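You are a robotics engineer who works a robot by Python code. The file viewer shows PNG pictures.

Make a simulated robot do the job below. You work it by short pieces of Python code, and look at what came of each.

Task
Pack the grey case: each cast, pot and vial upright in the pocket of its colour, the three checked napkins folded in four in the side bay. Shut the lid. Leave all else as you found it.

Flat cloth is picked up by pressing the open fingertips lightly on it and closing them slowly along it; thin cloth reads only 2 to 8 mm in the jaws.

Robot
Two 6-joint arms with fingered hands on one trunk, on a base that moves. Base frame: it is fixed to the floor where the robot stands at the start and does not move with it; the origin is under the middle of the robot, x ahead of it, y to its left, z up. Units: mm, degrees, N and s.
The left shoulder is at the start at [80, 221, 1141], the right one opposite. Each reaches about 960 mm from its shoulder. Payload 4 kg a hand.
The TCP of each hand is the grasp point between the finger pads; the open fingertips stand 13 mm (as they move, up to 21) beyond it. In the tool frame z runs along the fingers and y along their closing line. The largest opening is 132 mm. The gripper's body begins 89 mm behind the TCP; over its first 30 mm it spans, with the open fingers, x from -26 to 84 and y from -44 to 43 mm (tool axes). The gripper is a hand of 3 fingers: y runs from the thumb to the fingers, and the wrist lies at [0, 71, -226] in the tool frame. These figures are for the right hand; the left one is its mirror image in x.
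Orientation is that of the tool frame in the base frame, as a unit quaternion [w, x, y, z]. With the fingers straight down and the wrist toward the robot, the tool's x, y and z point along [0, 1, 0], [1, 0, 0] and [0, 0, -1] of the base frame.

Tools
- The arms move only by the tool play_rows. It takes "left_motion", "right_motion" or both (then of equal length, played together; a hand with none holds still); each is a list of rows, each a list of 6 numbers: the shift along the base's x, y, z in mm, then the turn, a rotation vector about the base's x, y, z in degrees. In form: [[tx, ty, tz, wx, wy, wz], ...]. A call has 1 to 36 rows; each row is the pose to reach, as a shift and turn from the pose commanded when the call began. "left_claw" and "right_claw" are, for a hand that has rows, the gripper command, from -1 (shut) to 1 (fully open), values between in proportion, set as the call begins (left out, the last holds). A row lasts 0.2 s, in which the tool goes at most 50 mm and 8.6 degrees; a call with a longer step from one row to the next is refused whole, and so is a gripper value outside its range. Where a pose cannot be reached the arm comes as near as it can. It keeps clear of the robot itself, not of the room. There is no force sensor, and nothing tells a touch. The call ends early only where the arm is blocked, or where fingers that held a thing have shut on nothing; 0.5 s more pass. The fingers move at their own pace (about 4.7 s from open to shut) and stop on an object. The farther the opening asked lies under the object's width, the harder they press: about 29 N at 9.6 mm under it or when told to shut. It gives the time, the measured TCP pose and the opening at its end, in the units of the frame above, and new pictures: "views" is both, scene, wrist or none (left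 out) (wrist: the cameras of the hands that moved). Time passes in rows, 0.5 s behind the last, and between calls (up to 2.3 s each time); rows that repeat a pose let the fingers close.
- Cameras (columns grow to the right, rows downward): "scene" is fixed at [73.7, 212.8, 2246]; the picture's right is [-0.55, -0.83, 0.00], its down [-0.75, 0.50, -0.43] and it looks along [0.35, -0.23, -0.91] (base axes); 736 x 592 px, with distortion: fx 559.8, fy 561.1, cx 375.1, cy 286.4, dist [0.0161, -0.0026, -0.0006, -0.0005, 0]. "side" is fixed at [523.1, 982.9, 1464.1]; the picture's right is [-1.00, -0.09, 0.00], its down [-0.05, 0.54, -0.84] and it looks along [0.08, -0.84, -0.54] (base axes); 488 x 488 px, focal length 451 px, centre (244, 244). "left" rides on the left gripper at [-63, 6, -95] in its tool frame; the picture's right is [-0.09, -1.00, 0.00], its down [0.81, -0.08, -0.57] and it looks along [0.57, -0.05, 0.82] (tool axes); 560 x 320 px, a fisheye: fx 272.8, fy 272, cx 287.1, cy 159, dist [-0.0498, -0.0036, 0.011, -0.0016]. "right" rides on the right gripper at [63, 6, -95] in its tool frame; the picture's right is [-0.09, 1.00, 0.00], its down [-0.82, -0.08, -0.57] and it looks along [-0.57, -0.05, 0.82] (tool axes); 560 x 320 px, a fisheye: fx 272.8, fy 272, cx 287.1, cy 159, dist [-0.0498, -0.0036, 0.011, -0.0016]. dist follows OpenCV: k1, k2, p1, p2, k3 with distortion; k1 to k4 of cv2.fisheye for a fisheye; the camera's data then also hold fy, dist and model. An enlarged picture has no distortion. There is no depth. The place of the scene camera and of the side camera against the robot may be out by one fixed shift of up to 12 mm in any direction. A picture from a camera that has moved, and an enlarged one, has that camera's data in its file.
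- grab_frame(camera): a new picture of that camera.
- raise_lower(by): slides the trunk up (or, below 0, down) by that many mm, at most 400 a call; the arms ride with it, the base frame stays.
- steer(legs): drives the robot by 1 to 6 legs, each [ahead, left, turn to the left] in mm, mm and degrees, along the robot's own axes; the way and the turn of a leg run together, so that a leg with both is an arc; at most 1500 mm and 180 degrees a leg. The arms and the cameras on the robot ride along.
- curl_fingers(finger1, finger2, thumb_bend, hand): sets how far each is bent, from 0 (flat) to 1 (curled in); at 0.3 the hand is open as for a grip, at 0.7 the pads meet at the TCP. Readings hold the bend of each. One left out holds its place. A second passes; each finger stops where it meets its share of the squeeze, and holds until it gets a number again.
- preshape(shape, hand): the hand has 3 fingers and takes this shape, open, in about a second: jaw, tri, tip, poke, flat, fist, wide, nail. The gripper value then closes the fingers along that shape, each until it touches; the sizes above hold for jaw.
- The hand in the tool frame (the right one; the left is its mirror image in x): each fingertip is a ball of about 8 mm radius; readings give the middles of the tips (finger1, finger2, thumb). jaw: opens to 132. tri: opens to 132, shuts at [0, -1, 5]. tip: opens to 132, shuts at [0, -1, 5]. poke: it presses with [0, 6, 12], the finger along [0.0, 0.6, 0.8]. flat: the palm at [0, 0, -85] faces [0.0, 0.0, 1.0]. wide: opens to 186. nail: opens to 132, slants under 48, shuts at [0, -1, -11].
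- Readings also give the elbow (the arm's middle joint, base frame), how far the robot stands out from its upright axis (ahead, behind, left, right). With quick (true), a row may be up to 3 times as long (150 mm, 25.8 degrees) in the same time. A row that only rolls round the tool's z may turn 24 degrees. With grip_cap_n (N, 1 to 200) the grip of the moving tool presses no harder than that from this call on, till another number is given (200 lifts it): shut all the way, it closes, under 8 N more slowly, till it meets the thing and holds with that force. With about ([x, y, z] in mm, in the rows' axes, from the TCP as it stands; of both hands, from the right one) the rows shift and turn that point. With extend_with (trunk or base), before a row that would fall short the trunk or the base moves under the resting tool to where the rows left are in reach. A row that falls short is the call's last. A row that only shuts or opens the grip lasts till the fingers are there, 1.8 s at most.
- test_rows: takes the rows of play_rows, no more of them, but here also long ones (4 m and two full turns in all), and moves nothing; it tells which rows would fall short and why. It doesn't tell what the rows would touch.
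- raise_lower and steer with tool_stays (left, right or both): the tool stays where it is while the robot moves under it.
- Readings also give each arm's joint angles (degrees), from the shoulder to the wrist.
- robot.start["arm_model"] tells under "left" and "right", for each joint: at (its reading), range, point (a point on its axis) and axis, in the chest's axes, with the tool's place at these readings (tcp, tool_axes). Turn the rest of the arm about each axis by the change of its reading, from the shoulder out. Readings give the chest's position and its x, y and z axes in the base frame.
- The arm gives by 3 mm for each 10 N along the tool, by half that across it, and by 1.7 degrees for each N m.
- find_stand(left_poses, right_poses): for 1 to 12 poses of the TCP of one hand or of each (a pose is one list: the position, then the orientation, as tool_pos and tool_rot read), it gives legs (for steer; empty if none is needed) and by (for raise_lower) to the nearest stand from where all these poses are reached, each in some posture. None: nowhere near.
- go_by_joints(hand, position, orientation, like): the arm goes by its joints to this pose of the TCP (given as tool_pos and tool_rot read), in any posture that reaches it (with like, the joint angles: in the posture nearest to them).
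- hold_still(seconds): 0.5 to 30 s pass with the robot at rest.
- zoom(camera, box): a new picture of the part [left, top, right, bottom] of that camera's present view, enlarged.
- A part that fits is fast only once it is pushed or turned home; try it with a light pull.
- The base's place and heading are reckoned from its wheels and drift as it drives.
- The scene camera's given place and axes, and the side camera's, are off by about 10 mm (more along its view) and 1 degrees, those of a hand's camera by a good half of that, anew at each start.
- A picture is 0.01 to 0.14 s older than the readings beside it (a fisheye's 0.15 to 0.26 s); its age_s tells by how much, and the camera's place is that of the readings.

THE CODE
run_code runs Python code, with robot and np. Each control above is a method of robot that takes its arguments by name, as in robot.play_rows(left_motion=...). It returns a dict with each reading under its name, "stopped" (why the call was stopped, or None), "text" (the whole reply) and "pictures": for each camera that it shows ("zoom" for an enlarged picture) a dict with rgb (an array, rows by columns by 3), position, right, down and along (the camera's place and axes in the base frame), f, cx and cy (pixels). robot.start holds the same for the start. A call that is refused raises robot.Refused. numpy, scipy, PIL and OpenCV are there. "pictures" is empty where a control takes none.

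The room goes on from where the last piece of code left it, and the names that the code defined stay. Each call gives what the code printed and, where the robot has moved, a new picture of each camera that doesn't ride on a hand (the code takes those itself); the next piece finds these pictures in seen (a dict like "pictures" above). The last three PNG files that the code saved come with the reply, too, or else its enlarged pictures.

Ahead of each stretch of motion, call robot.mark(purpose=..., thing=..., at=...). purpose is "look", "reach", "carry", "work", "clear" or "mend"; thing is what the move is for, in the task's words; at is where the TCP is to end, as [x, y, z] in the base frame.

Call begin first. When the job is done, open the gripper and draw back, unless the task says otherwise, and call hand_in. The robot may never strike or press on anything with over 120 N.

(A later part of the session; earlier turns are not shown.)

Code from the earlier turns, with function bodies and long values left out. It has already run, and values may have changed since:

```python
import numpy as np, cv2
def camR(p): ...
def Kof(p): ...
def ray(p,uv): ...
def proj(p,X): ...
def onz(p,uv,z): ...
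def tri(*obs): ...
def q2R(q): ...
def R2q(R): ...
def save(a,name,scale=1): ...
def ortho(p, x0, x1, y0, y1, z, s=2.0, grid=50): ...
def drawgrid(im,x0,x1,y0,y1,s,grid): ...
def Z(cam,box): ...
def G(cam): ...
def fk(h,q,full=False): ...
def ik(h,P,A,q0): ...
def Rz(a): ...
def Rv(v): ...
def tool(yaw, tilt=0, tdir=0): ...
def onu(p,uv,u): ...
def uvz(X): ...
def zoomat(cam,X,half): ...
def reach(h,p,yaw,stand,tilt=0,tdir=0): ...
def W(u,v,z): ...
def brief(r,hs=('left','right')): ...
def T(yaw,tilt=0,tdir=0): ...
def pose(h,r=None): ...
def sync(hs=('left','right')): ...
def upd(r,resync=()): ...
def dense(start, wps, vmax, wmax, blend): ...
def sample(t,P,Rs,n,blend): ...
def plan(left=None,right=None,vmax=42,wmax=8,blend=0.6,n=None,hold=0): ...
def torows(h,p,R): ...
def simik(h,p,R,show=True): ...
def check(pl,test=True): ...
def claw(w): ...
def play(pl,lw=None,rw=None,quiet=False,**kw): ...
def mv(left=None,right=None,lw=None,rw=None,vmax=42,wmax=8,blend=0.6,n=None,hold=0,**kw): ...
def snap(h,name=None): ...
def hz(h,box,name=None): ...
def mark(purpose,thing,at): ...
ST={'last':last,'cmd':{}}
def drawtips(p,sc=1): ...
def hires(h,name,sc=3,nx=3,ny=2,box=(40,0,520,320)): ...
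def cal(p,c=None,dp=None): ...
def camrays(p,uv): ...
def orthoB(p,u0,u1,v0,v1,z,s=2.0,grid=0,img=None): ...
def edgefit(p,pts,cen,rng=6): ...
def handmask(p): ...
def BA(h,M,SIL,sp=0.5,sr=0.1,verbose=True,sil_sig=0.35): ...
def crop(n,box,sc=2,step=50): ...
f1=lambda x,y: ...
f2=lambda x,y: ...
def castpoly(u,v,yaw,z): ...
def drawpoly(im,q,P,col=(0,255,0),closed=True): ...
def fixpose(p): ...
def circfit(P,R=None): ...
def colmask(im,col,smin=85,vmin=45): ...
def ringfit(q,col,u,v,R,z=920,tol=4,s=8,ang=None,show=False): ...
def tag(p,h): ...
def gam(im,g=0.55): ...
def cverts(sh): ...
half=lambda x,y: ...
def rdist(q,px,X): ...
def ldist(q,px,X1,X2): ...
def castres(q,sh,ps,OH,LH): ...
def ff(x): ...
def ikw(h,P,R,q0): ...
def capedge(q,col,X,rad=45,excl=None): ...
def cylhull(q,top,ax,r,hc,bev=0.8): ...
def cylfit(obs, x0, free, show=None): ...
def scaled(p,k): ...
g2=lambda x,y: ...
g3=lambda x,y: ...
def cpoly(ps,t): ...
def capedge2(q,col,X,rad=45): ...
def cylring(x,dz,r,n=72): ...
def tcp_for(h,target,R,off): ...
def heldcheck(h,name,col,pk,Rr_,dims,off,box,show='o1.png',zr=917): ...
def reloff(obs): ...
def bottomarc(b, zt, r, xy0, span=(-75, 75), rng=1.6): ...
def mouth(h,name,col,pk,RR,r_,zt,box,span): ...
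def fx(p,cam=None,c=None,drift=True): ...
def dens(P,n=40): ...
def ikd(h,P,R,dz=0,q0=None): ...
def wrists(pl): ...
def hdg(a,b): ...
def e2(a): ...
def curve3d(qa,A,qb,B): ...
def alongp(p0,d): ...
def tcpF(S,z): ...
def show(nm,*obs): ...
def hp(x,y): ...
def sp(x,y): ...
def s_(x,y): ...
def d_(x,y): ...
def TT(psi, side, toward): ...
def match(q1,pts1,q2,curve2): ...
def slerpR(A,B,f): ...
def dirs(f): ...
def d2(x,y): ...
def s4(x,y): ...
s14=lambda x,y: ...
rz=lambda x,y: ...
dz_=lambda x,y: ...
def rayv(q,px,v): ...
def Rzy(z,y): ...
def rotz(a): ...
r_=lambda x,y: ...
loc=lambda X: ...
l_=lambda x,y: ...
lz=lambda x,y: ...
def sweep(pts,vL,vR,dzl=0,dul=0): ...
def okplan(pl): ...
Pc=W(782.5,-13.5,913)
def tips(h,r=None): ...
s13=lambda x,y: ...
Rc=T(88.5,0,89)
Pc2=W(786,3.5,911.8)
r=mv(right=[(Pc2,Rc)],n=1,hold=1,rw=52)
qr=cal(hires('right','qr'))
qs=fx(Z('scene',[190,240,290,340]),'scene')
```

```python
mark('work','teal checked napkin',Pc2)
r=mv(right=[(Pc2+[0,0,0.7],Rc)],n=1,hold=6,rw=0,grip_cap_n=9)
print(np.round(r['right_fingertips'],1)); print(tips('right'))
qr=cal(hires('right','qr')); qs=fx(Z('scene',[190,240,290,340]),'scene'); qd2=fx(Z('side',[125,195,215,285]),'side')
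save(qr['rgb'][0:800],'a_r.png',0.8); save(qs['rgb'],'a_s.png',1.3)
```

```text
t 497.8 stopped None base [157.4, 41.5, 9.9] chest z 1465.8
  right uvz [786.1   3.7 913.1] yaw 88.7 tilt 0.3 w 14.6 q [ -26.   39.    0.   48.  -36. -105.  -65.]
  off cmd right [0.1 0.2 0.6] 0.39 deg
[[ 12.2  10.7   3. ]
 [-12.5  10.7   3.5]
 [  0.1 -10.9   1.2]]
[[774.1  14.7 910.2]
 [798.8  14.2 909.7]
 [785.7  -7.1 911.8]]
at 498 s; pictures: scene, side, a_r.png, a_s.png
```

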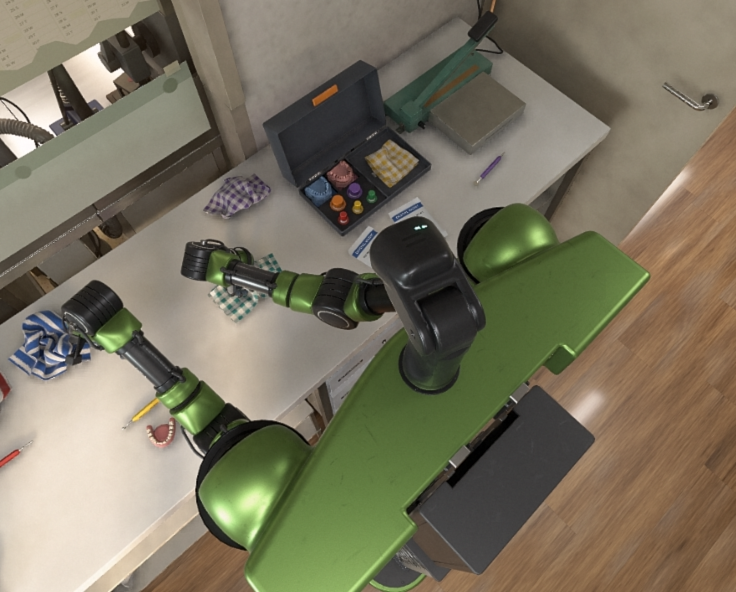

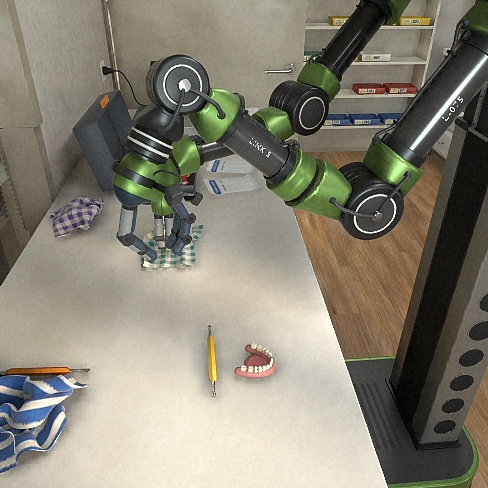

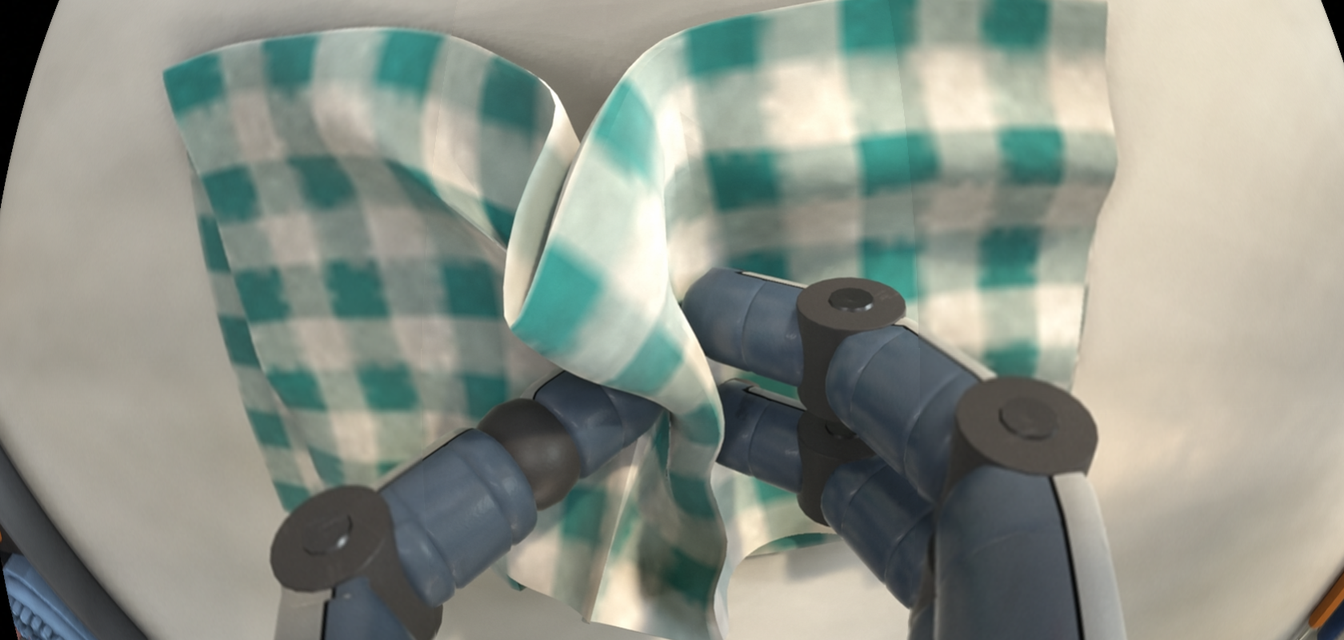

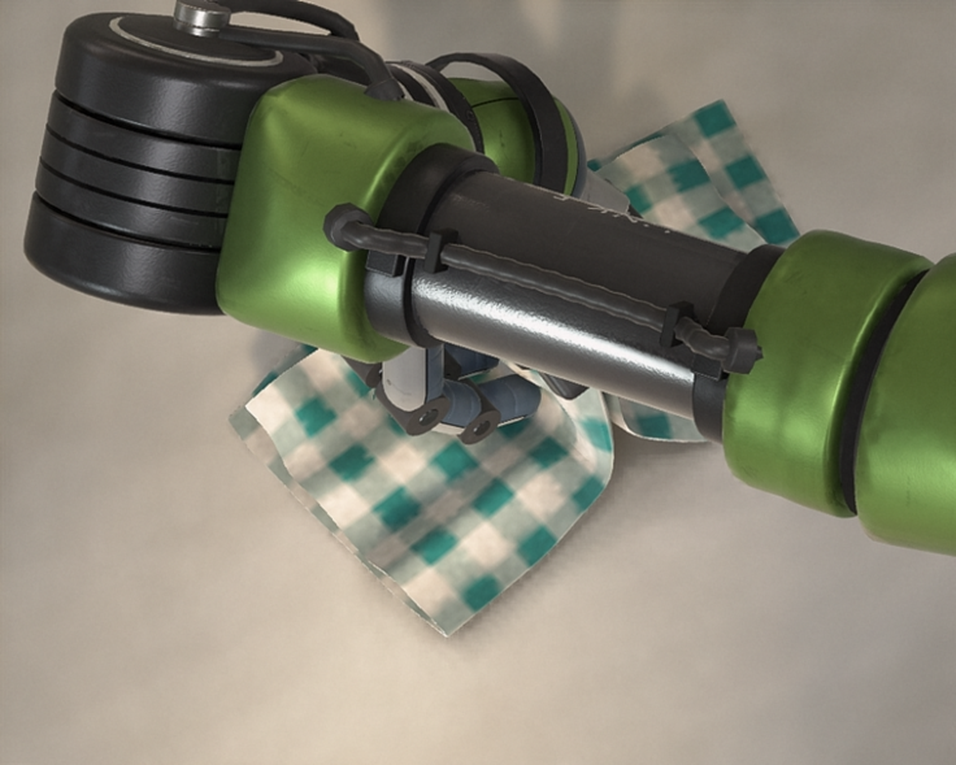

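```python
mark('carry','teal checked napkin',W(786,0,1050))
r=mv(right=[(Pc2+[0,0,2.5],Rc)],n=1,hold=2,rw=0,grip_cap_n=14)
pl=plan(right=[(W(786,3,975),T(90,8,88),16),(W(790,-10,1050),T(100,32,88),22)],hold=1)
if okplan(pl):
    r=play(pl)
    print(np.round(r['right_fingertips'],1))
    qr=cal(hires('right','qr')); ql=cal(hires('left','ql')); qs=fx(Z('scene',[190,200,300,310]),'scene'); qd2=fx(Z('side',[115,150,215,250]),'side')
    save(qr['rgb'][0:900],'a_r.png',0.8); save(qs['rgb'],'a_s.png',1.3); save(ql['rgb'][0:900],'a_l.png',0.8)
```

```text
t 498.7 stopped None base [157.4, 41.5, 9.9] chest z 1465.7
  right uvz [786.    3.  914.7] yaw 88.7 tilt 0.4 w 10.6 q [ -26.   38.    0.   49.  -36. -106.  -66.]
  off cmd right [ 0.  -0.5  0.4] 0.40 deg
right rows 9 maxerr 0 at 5 min [ -26.   29.    0.   53.  -35. -112.  -88.] max [ -14.   37.    0.   87.  -10. -107.  -68.] end [ -14.   29.    0.   87.  -10. -111.  -88.]
every row is in reach
t 501.0 stopped None base [157.4, 41.5, 9.9] chest z 1465.7
  right uvz [ 790.   -10.5 1050.9] yaw 102.5 tilt 32.1 w 10.1 q [ -14.   29.    0.   88.  -10. -111.  -88.]
  off cmd right [-0.  -0.5  0.9] 0.44 deg
[[ 12.    9.1   3.1]
 [-12.1   8.4   3.9]
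 [  0.1  -9.    0.9]]
at 502 s; pictures: scene, side, a_r.png, a_s.png, a_l.png
```

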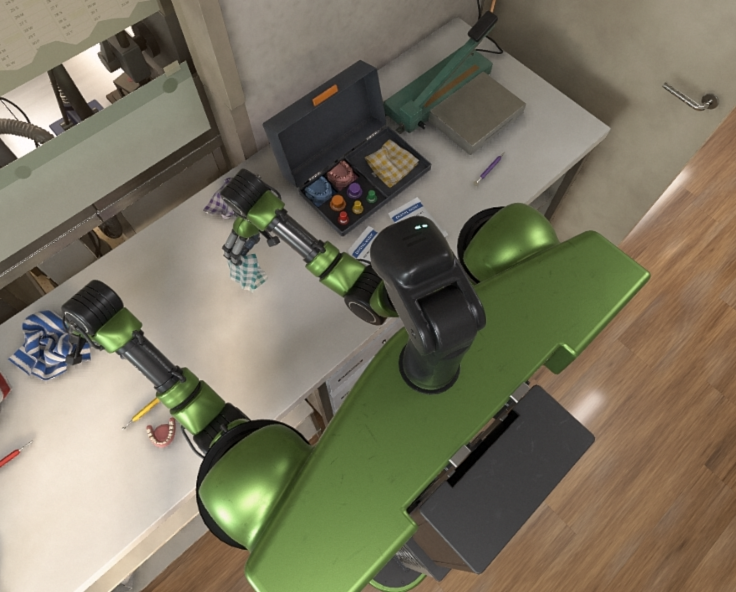

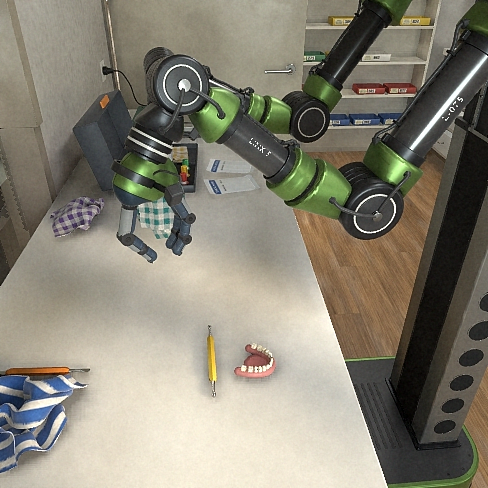

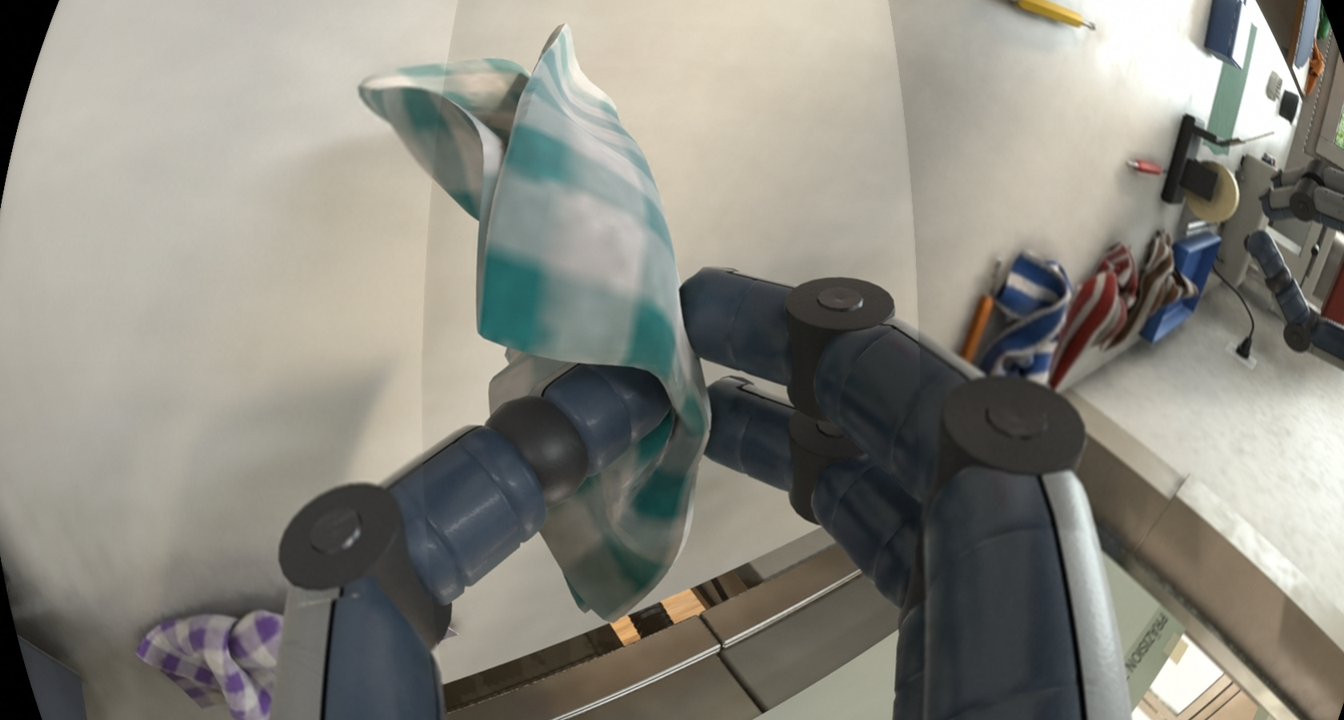

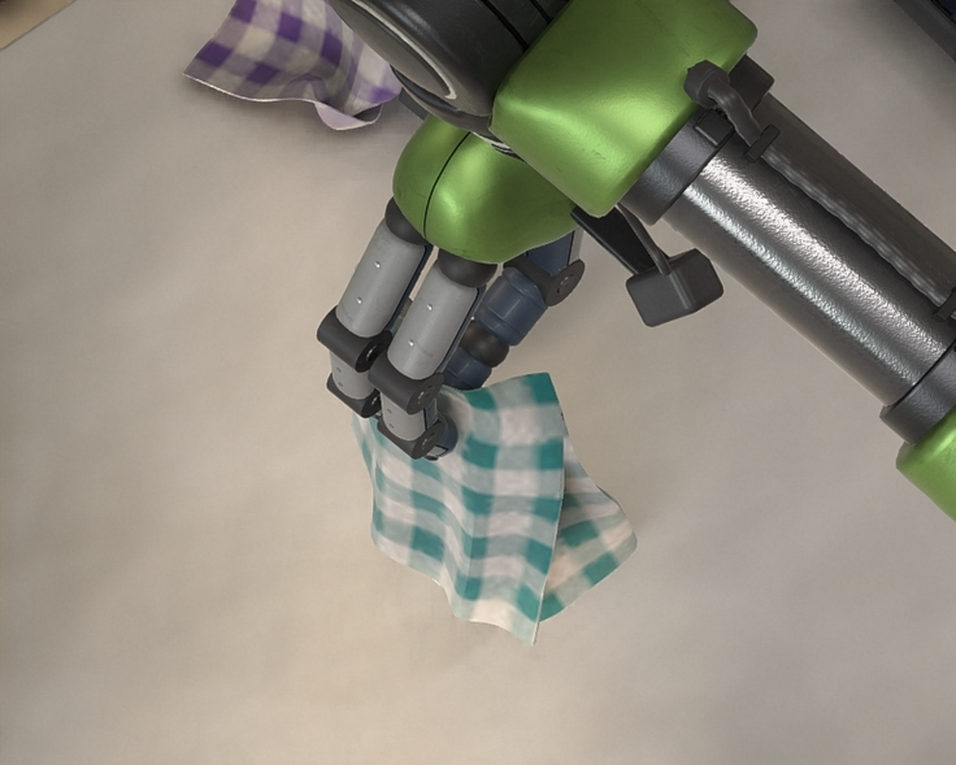

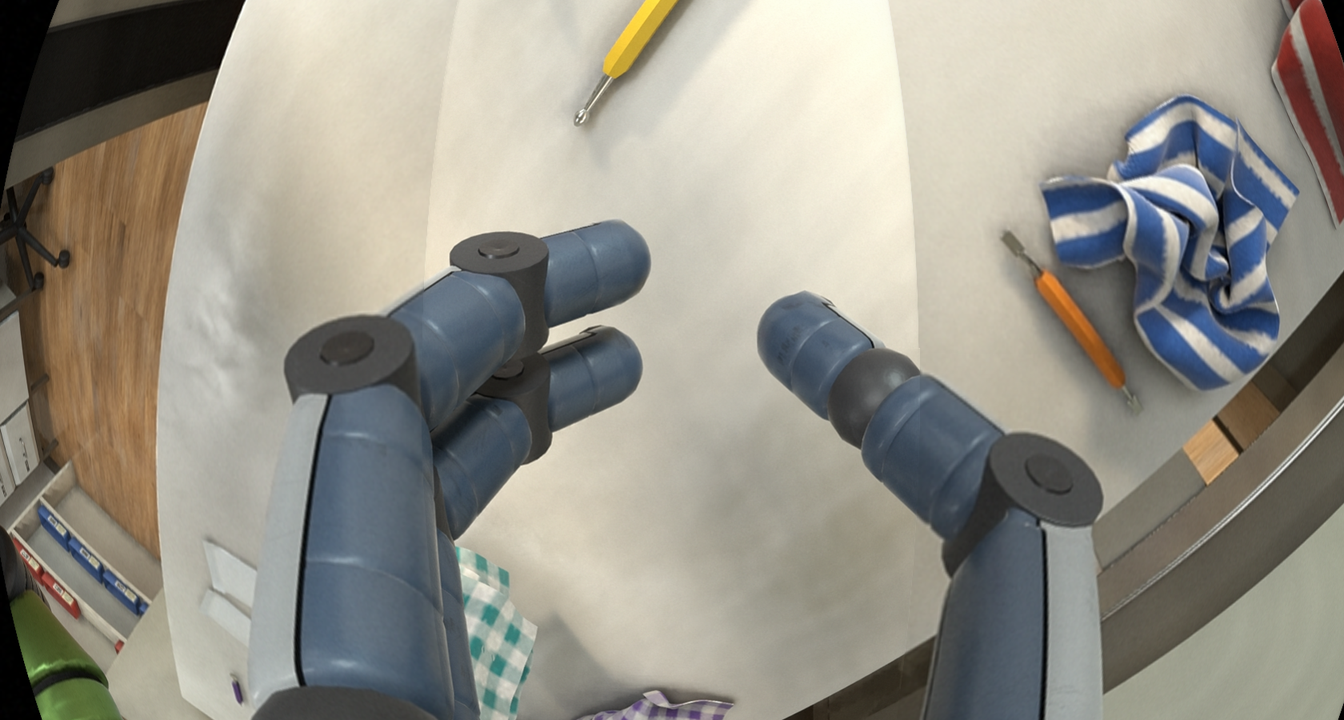

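```python
p8=lambda x,y:(x/.8,y/.8)
for n,a,b in [('thumb near',(360,90),(637,543)),('finger near',(563,25),(533,645)),('crest near',(480,333),(550,373))]:
    X,res=tri((qr,p8(*a)),(qs,s13(*b))); print(n,np.round(uvz(X),1),np.round(res,1))
qd3=fx(Z('side',[130,180,190,240]),'side'); save(qd3['rgb'],'a_d.png',1.8)
qb=fx(Z('scene',[350,125,425,200]),'scene'); save(qb['rgb'],'a_s.png',1.4)
save(ql['rgb'][640:960,480:800],'a_l.png',3)
```

```text
thumb near [750.  -49.  943.2] [2.1 2.1]
finger near [736.6   6.  956.9] [1.6 1.6]
crest near [ 759.5  -46.3 1066.5] [0.8 0.8]
at 502 s; pictures: a_d.png, a_s.png, a_l.png
```

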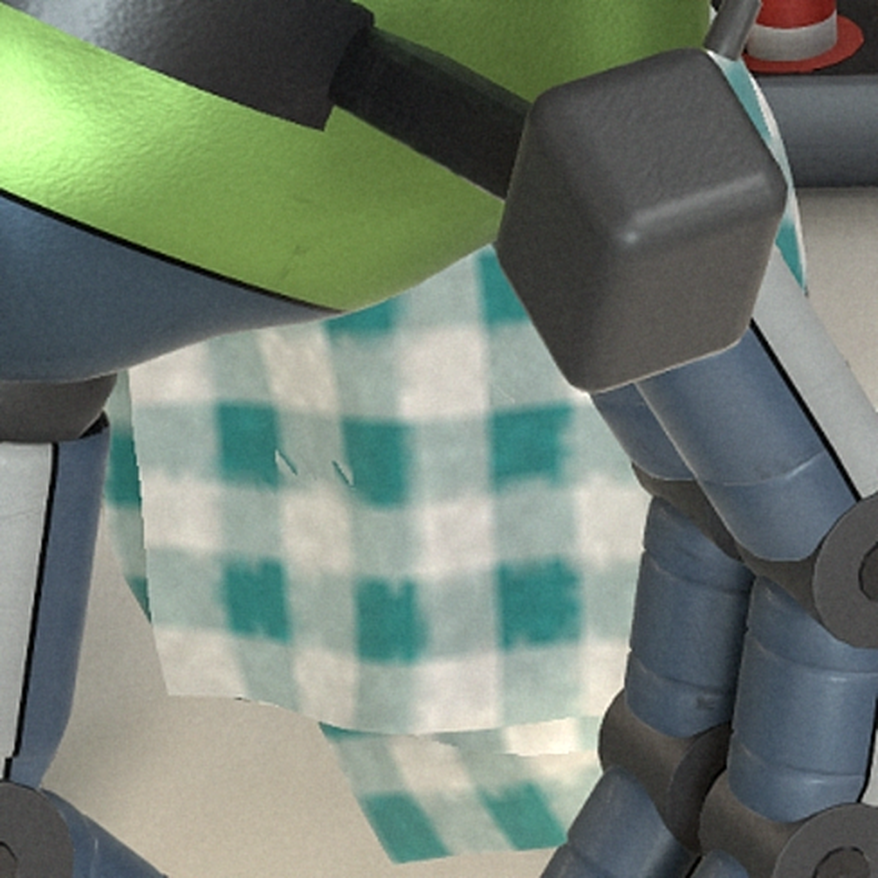

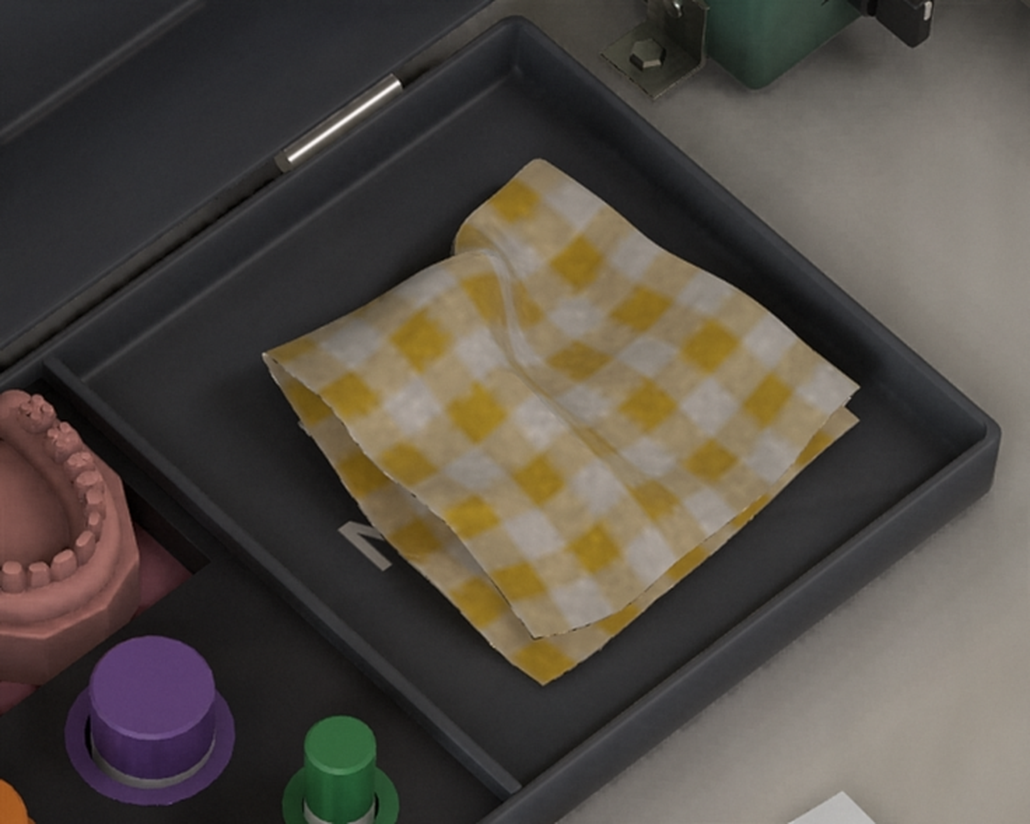

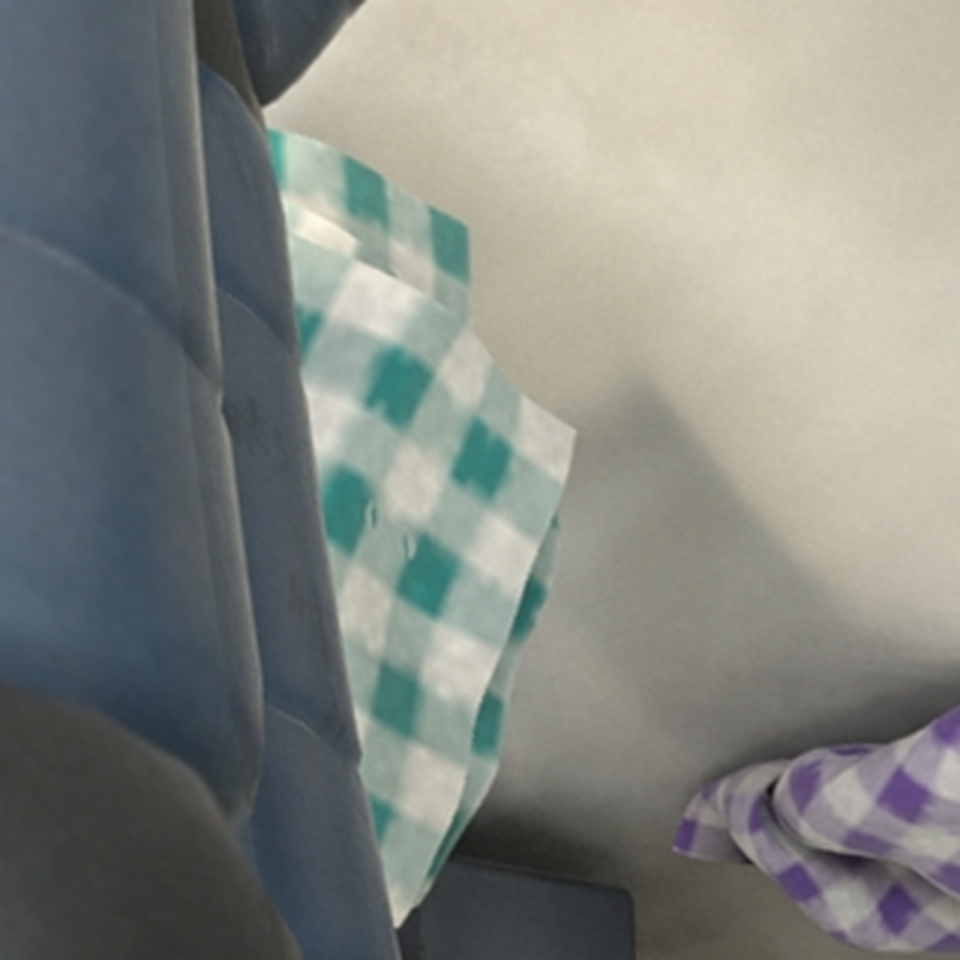

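```python
l3=lambda x,y:(480+x/3,640+y/3); d18=lambda x,y:(x/1.8,y/1.8)
for n,a,b in [('T3',(468,225),(395,863)),('Wc',(577,432),(168,693))]:
    X,res=tri((ql,l3(*a)),(qd3,d18(*b))); print(n,np.round(uvz(X),1),np.round(res,1))
qr_=qr['rgb']; save(gam(qr_[0:880,400:1000]),'a_r.png',1.3)
```

```text
T3 [807.9  24.9 939.3] [0.6 0.6]
Wc [835.9  35.6 976.5] [0.2 0.2]
at 502 s; pictures: a_r.png
```

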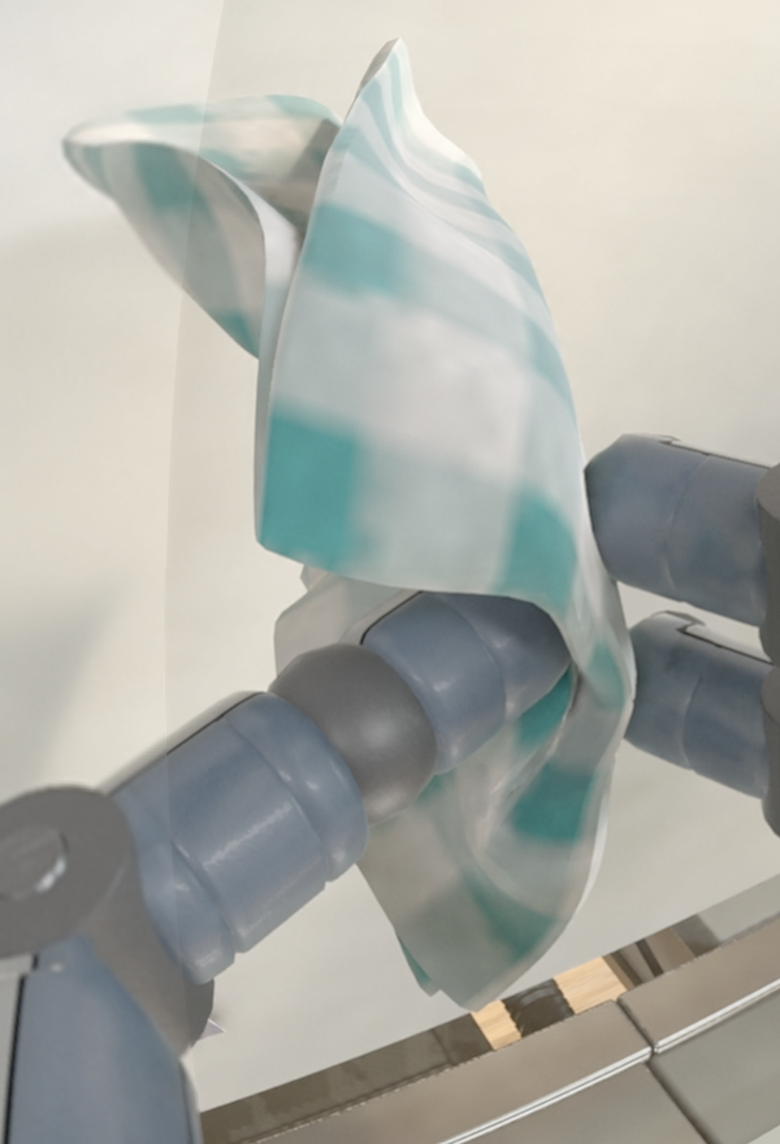

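```python
Rb=T(92,50,86)
pl=plan(right=[(W(795,-130,1130),T(98,38,88)),(W(806,-435,1195),Rb)],hold=1)
if okplan(pl):
    mark('carry','teal checked napkin',W(812,-570,950))
    r=play(pl)
    r=robot.raise_lower(by=-125,tool_stays='left'); upd(r,resync=('left','right')); brief(r)
    qr=cal(hires('right','qr')); qs=fx(Z('scene',[310,100,430,220]),'scene'); qd2=fx(Z('side',[120,100,220,200]),'side')
    save(qr['rgb'][0:900],'a_r.png',0.8); save(qs['rgb'],'a_s.png',1.3); save(qd2['rgb'],'a_d.png',2)
```

```text
right rows 12 maxerr 36 at 6 min [  -9.   30.    0.   59.   -8. -115. -119.] max [  34.   55.    0.   93.   12. -114.  -91.] end [  34.   55.    0.   59.   12. -115. -119.]
right hand would fall short: row 2, 3, 4, 5, 6, 7, 8, 9, 10, 11, 12 (row 2: joint 5 at its end (1 is at the shoulder); short by 21.0 mm and 1.0 degrees; the last pose is in reach with the trunk moved by 50.0 mm; with extend_with the robot looks for a place from which the rows are in reach)
at 502 s; pictures: scene, side
```

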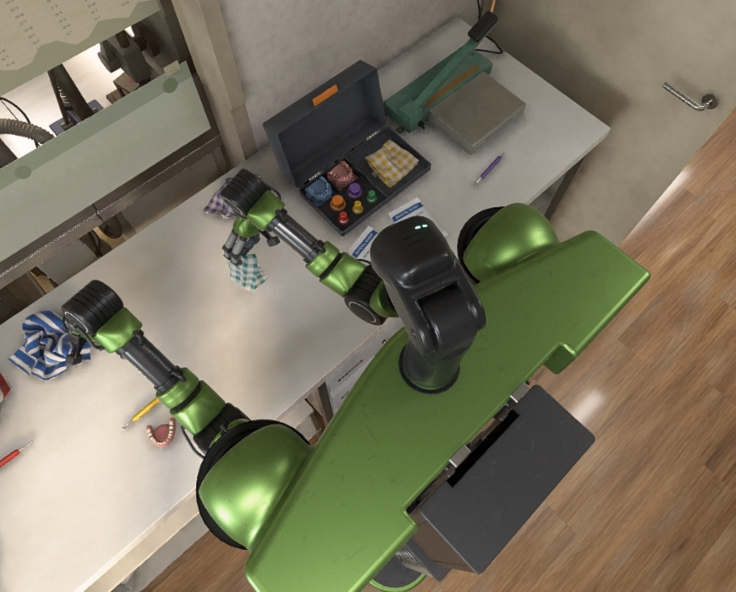

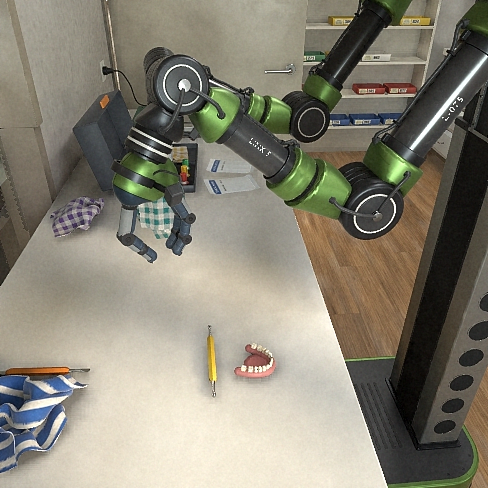

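```python
q0=[30,45,0,65,10,-112,-115]
for dz in (0,-90,-110,-125):
    print('dz',dz)
    for nm,p,R_ in [('A',(806,-440,1070-dz-0),T(92,50,84)),('A2',(806,-440,1070-dz),T(92,42,84)),('A3',(806,-460,1070-dz),T(96,46,84))]:
        q_,e=ikd('right',W(*p),R_,0,q0); print('  ',nm,np.round(q_),round(e,1))
    for nm,p,R_ in [('B',(808,-500,1030),T(92,45,84)),('C',(810,-555,1005),T(92,36,84)),('D',(812,-570,950),T(91,28,86)),('E',(812,-612,975),T(91,24,86)),('pat',(838,-594,935),T(91,3,86))]:
        q_,e=ikd('right',W(*p),R_,dz,q0); print('  ',nm,np.round(q_),round(e,1))
```

```text
dz 0
   A [  35.   48.    0.   53.   12. -101. -122.] 0.0
   A2 [  33.   45.    0.   61.    4. -102. -121.] 0.0
   A3 [  35.   48.    0.   54.   10.  -98. -126.] 0.0
   B [  38.   56.    0.   32.    7.  -86. -127.] 0.0
   C [  39.   65.    0.   12.   -0.  -70. -128.] 7.0
   D [  37.   62.    0.   12.   -9.  -63. -123.] 19.1
   E [  39.   64.    0.   12.  -13.  -62. -123.] 23.5
   pat [  30.   60.    0.   12.  -38.  -56. -103.] 14.4
dz -90
   A [  35.   51.    0.   62.   13. -113. -119.] 0.0
   A2 [  33.   50.    0.   68.    5. -113. -120.] 0.0
   A3 [  35.   52.    0.   62.   10. -110. -124.] 0.0
   B [  38.   56.    0.   48.    7. -102. -125.] 0.0
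   C [  39.   61.    0.   36.   -0.  -90. -129.] 0.0
   D [  37.   62.    0.   26.   -8.  -79. -126.] 0.0
   E [  39.   71.    0.   12.  -12.  -71. -126.] 2.8
   pat [  30.   56.    0.   35.  -33.  -73. -116.] 0.0
dz -110
   A [  35.   52.    0.   63.   13. -115. -119.] 0.5
   A2 [  33.   51.    0.   68.    5. -115. -120.] 3.3
   A3 [  36.   53.    0.   63.   10. -112. -123.] 0.0
   B [  38.   57.    0.   49.    7. -104. -125.] 0.0
   C [  39.   61.    0.   39.   -0.  -93. -129.] 0.0
   D [  37.   61.    0.   32.   -8.  -83. -126.] 0.0
   E [  39.   70.    0.   17.  -11.  -76. -127.] 0.0
   pat [  30.   55.    0.   39.  -32.  -76. -118.] 0.0
dz -125
   A [  35.   54.    0.   61.   13. -115. -119.] 7.8
   A2 [  33.   53.    0.   66.    5. -115. -120.] 10.7
   A3 [  36.   54.    0.   64.   10. -114. -123.] 0.0
   B [  38.   57.    0.   51.    8. -106. -125.] 0.0
   C [  39.   62.    0.   40.   -0.  -96. -129.] 0.0
   D [  37.   60.    0.   35.   -8.  -86. -127.] 0.0
   E [  39.   68.    0.   24.  -11.  -80. -128.] 0.0
   pat [  30.   55.    0.   42.  -32.  -78. -119.] 0.0
at 502 s; pictures: none, as the robot has not moved
```

```python
Rb=T(95,48,84)
pl=plan(right=[(W(798,-130,1082),T(108,38,88)),(W(804,-280,1110),T(104,44,86)),(W(808,-450,1170),Rb)],hold=1)
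if okplan(pl):
    mark('carry','teal checked napkin',W(812,-570,950))
    r=play(pl)
    r=robot.raise_lower(by=-100,tool_stays='left'); upd(r,resync=('left','right')); brief(r)
    qr=cal(hires('right','qr')); qs=fx(Z('scene',[310,100,430,220]),'scene'); qd2=fx(Z('side',[120,100,220,200]),'side')
    save(qr['rgb'][0:900],'a_r.png',0.8); save(qs['rgb'],'a_s.png',1.3); save(qd2['rgb'],'a_d.png',2)
```

```text
right rows 12 maxerr 0 at 9 min [  -8.   28.    0.   62.   -7. -113. -122.] max [  35.   52.    0.   94.   12. -109.  -94.] end [  35.   52.    0.   62.   12. -112. -122.]
every row is in reach
t 505.7 stopped None base [157.4, 41.5, 9.9] chest z 1465.7
  right uvz [ 807.3 -449.8 1170.6] yaw 100.7 tilt 48.0 w 9.9 q [  35.   52.    0.   64.   12. -112. -122.]
  off cmd right [-0.7  0.2  0.6] 0.40 deg
t 508.2 stopped None base [157.4, 41.5, 9.9] chest z 1366.3
  left uvz [ 759.3  317.9 1101.6] yaw -149.6 tilt 6.0 w 22.2 q [   5.   35.    0.  109.  -17. -112. -167.]
  right uvz [ 807.5 -449.4 1071. ] yaw 100.7 tilt 48.0 w 9.9 q [  35.   52.    0.   64.   12. -112. -122.]
at 508 s; pictures: scene, side, a_r.png, a_s.png, a_d.png
```

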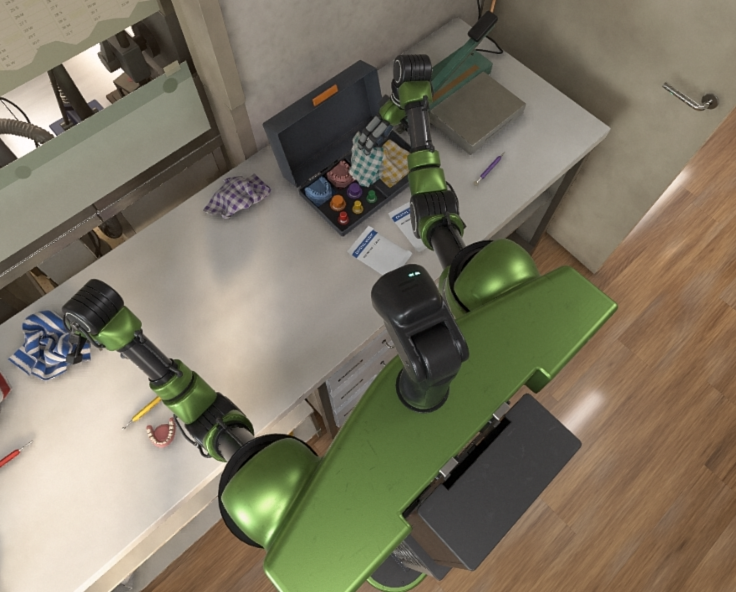

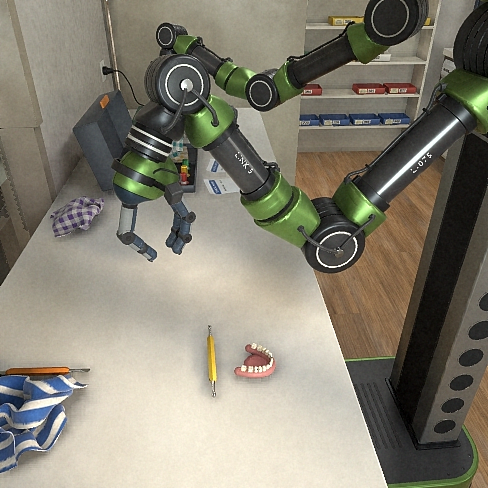

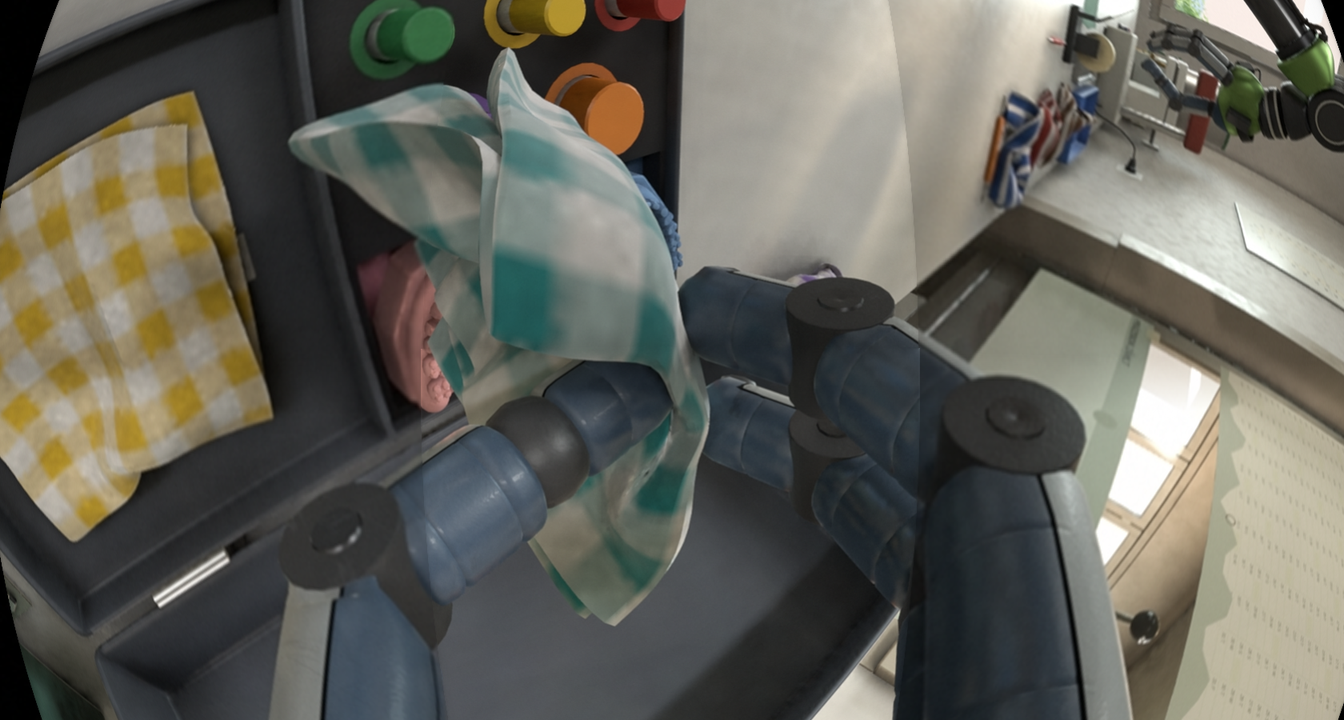

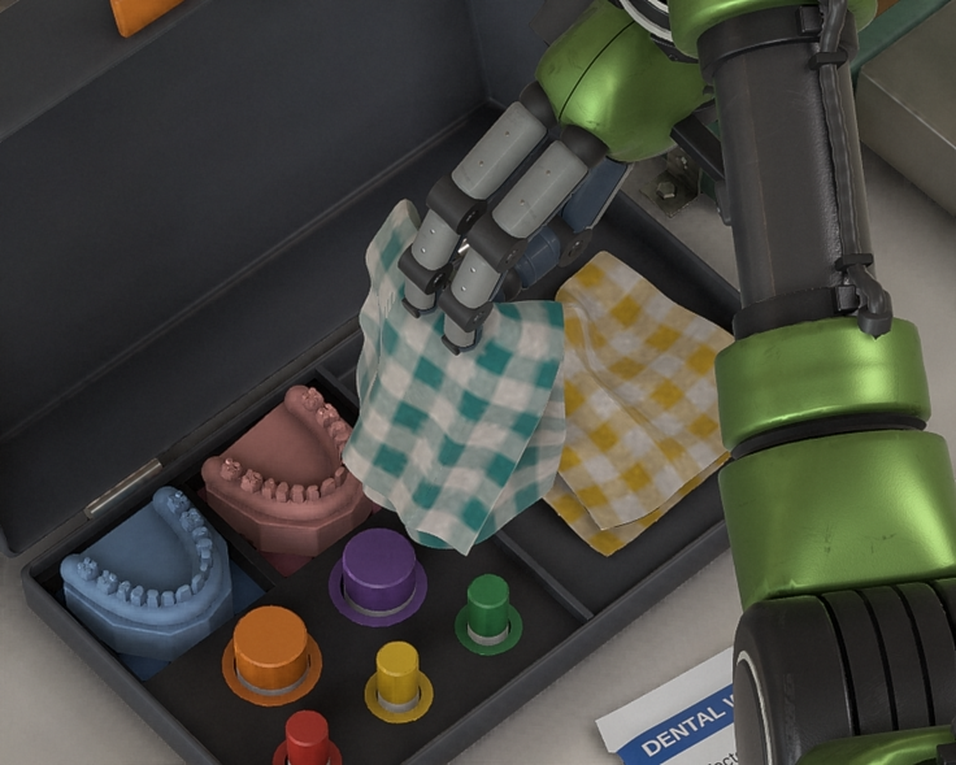

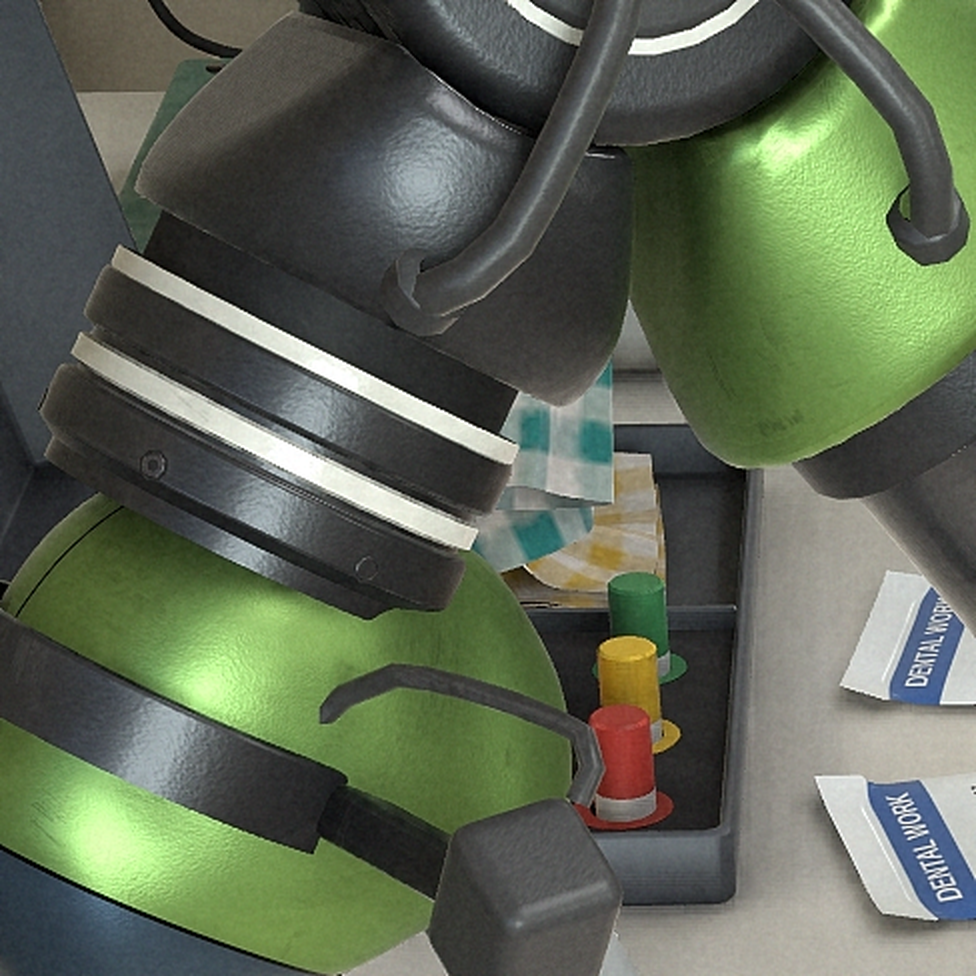

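```python
for n,a,b in [('thumb near',(290,145),(545,497)),('finger near',(507,48),(468,555)),('crest near',(493,340),(561,303)),('crest far',(613,623),(405,200))]:
    X,res=tri((qr,p8(*a)),(qs,s13(*b))); print(n,np.round(uvz(X),1),np.round(res,1))
for n,a,b in [('y bot near',(192,91),(607,556)),('y top near',(186,125),(603,528)),('y spine far',(73,541),(605,250))]:
    X,res=tri((qr,p8(*a)),(qs,s13(*b))); print(n,np.round(uvz(X),1),np.round(res,1))
X,res=tri((qr,p8(272,417)),(qb,s14(263,355))); print('y top far',np.round(uvz(X),1),np.round(res,1))
```

```text
thumb near [ 775.7 -474.   952.2] [1.7 1.7]
finger near [ 762.5 -416.2  977.9] [1.2 1.2]
crest near [ 777.5 -482.9 1073.7] [0.8 0.8]
crest far [ 858.3 -471.  1074.4] [0.4 0.4]
y bot near [ 755.2 -494.5  908.7] [1.1 1.1]
y top near [ 763.8 -499.6  916.6] [1.4 1.4]
y spine far [ 862.9 -597.1  936.7] [0.5 0.5]
y top far [ 871.5 -504.   926.9] [0.2 0.2]
at 508 s; pictures: none, as the robot has not moved
```

```python
pl=plan(right=[(W(811,-444,1026),Rb,16),(W(812,-468,1021),Rb,14),(W(812,-508,1016),T(94,47,84),14),(W(812,-535,1003),T(93,43,84),14)],blend=0.5)
if okplan(pl):
    r=play(pl)
    qr=cal(hires('right','qr')); qs=fx(Z('scene',[330,105,430,205]),'scene')
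    save(gam(qr['rgb'][0:900]),'a_r.png',0.8); save(qs['rgb'],'a_s.png',1.3)
```

```text
right rows 10 maxerr 0 at 9 min [  35.   50.    0.   34.    6. -110. -129.] max [  39.   62.    0.   63.   12.  -93. -122.] end [  39.   62.    0.   34.    6.  -93. -129.]
every row is in reach
t 511.1 stopped None base [157.4, 41.5, 9.9] chest z 1366.3
  right uvz [ 812.2 -535.9 1002.2] yaw 96.4 tilt 43.1 w 9.9 q [  39.   62.    0.   34.    6.  -93. -129.]
  off cmd right [ 0.2 -0.9 -0.8] 0.14 deg
at 511 s; pictures: scene, side, a_r.png, a_s.png
```

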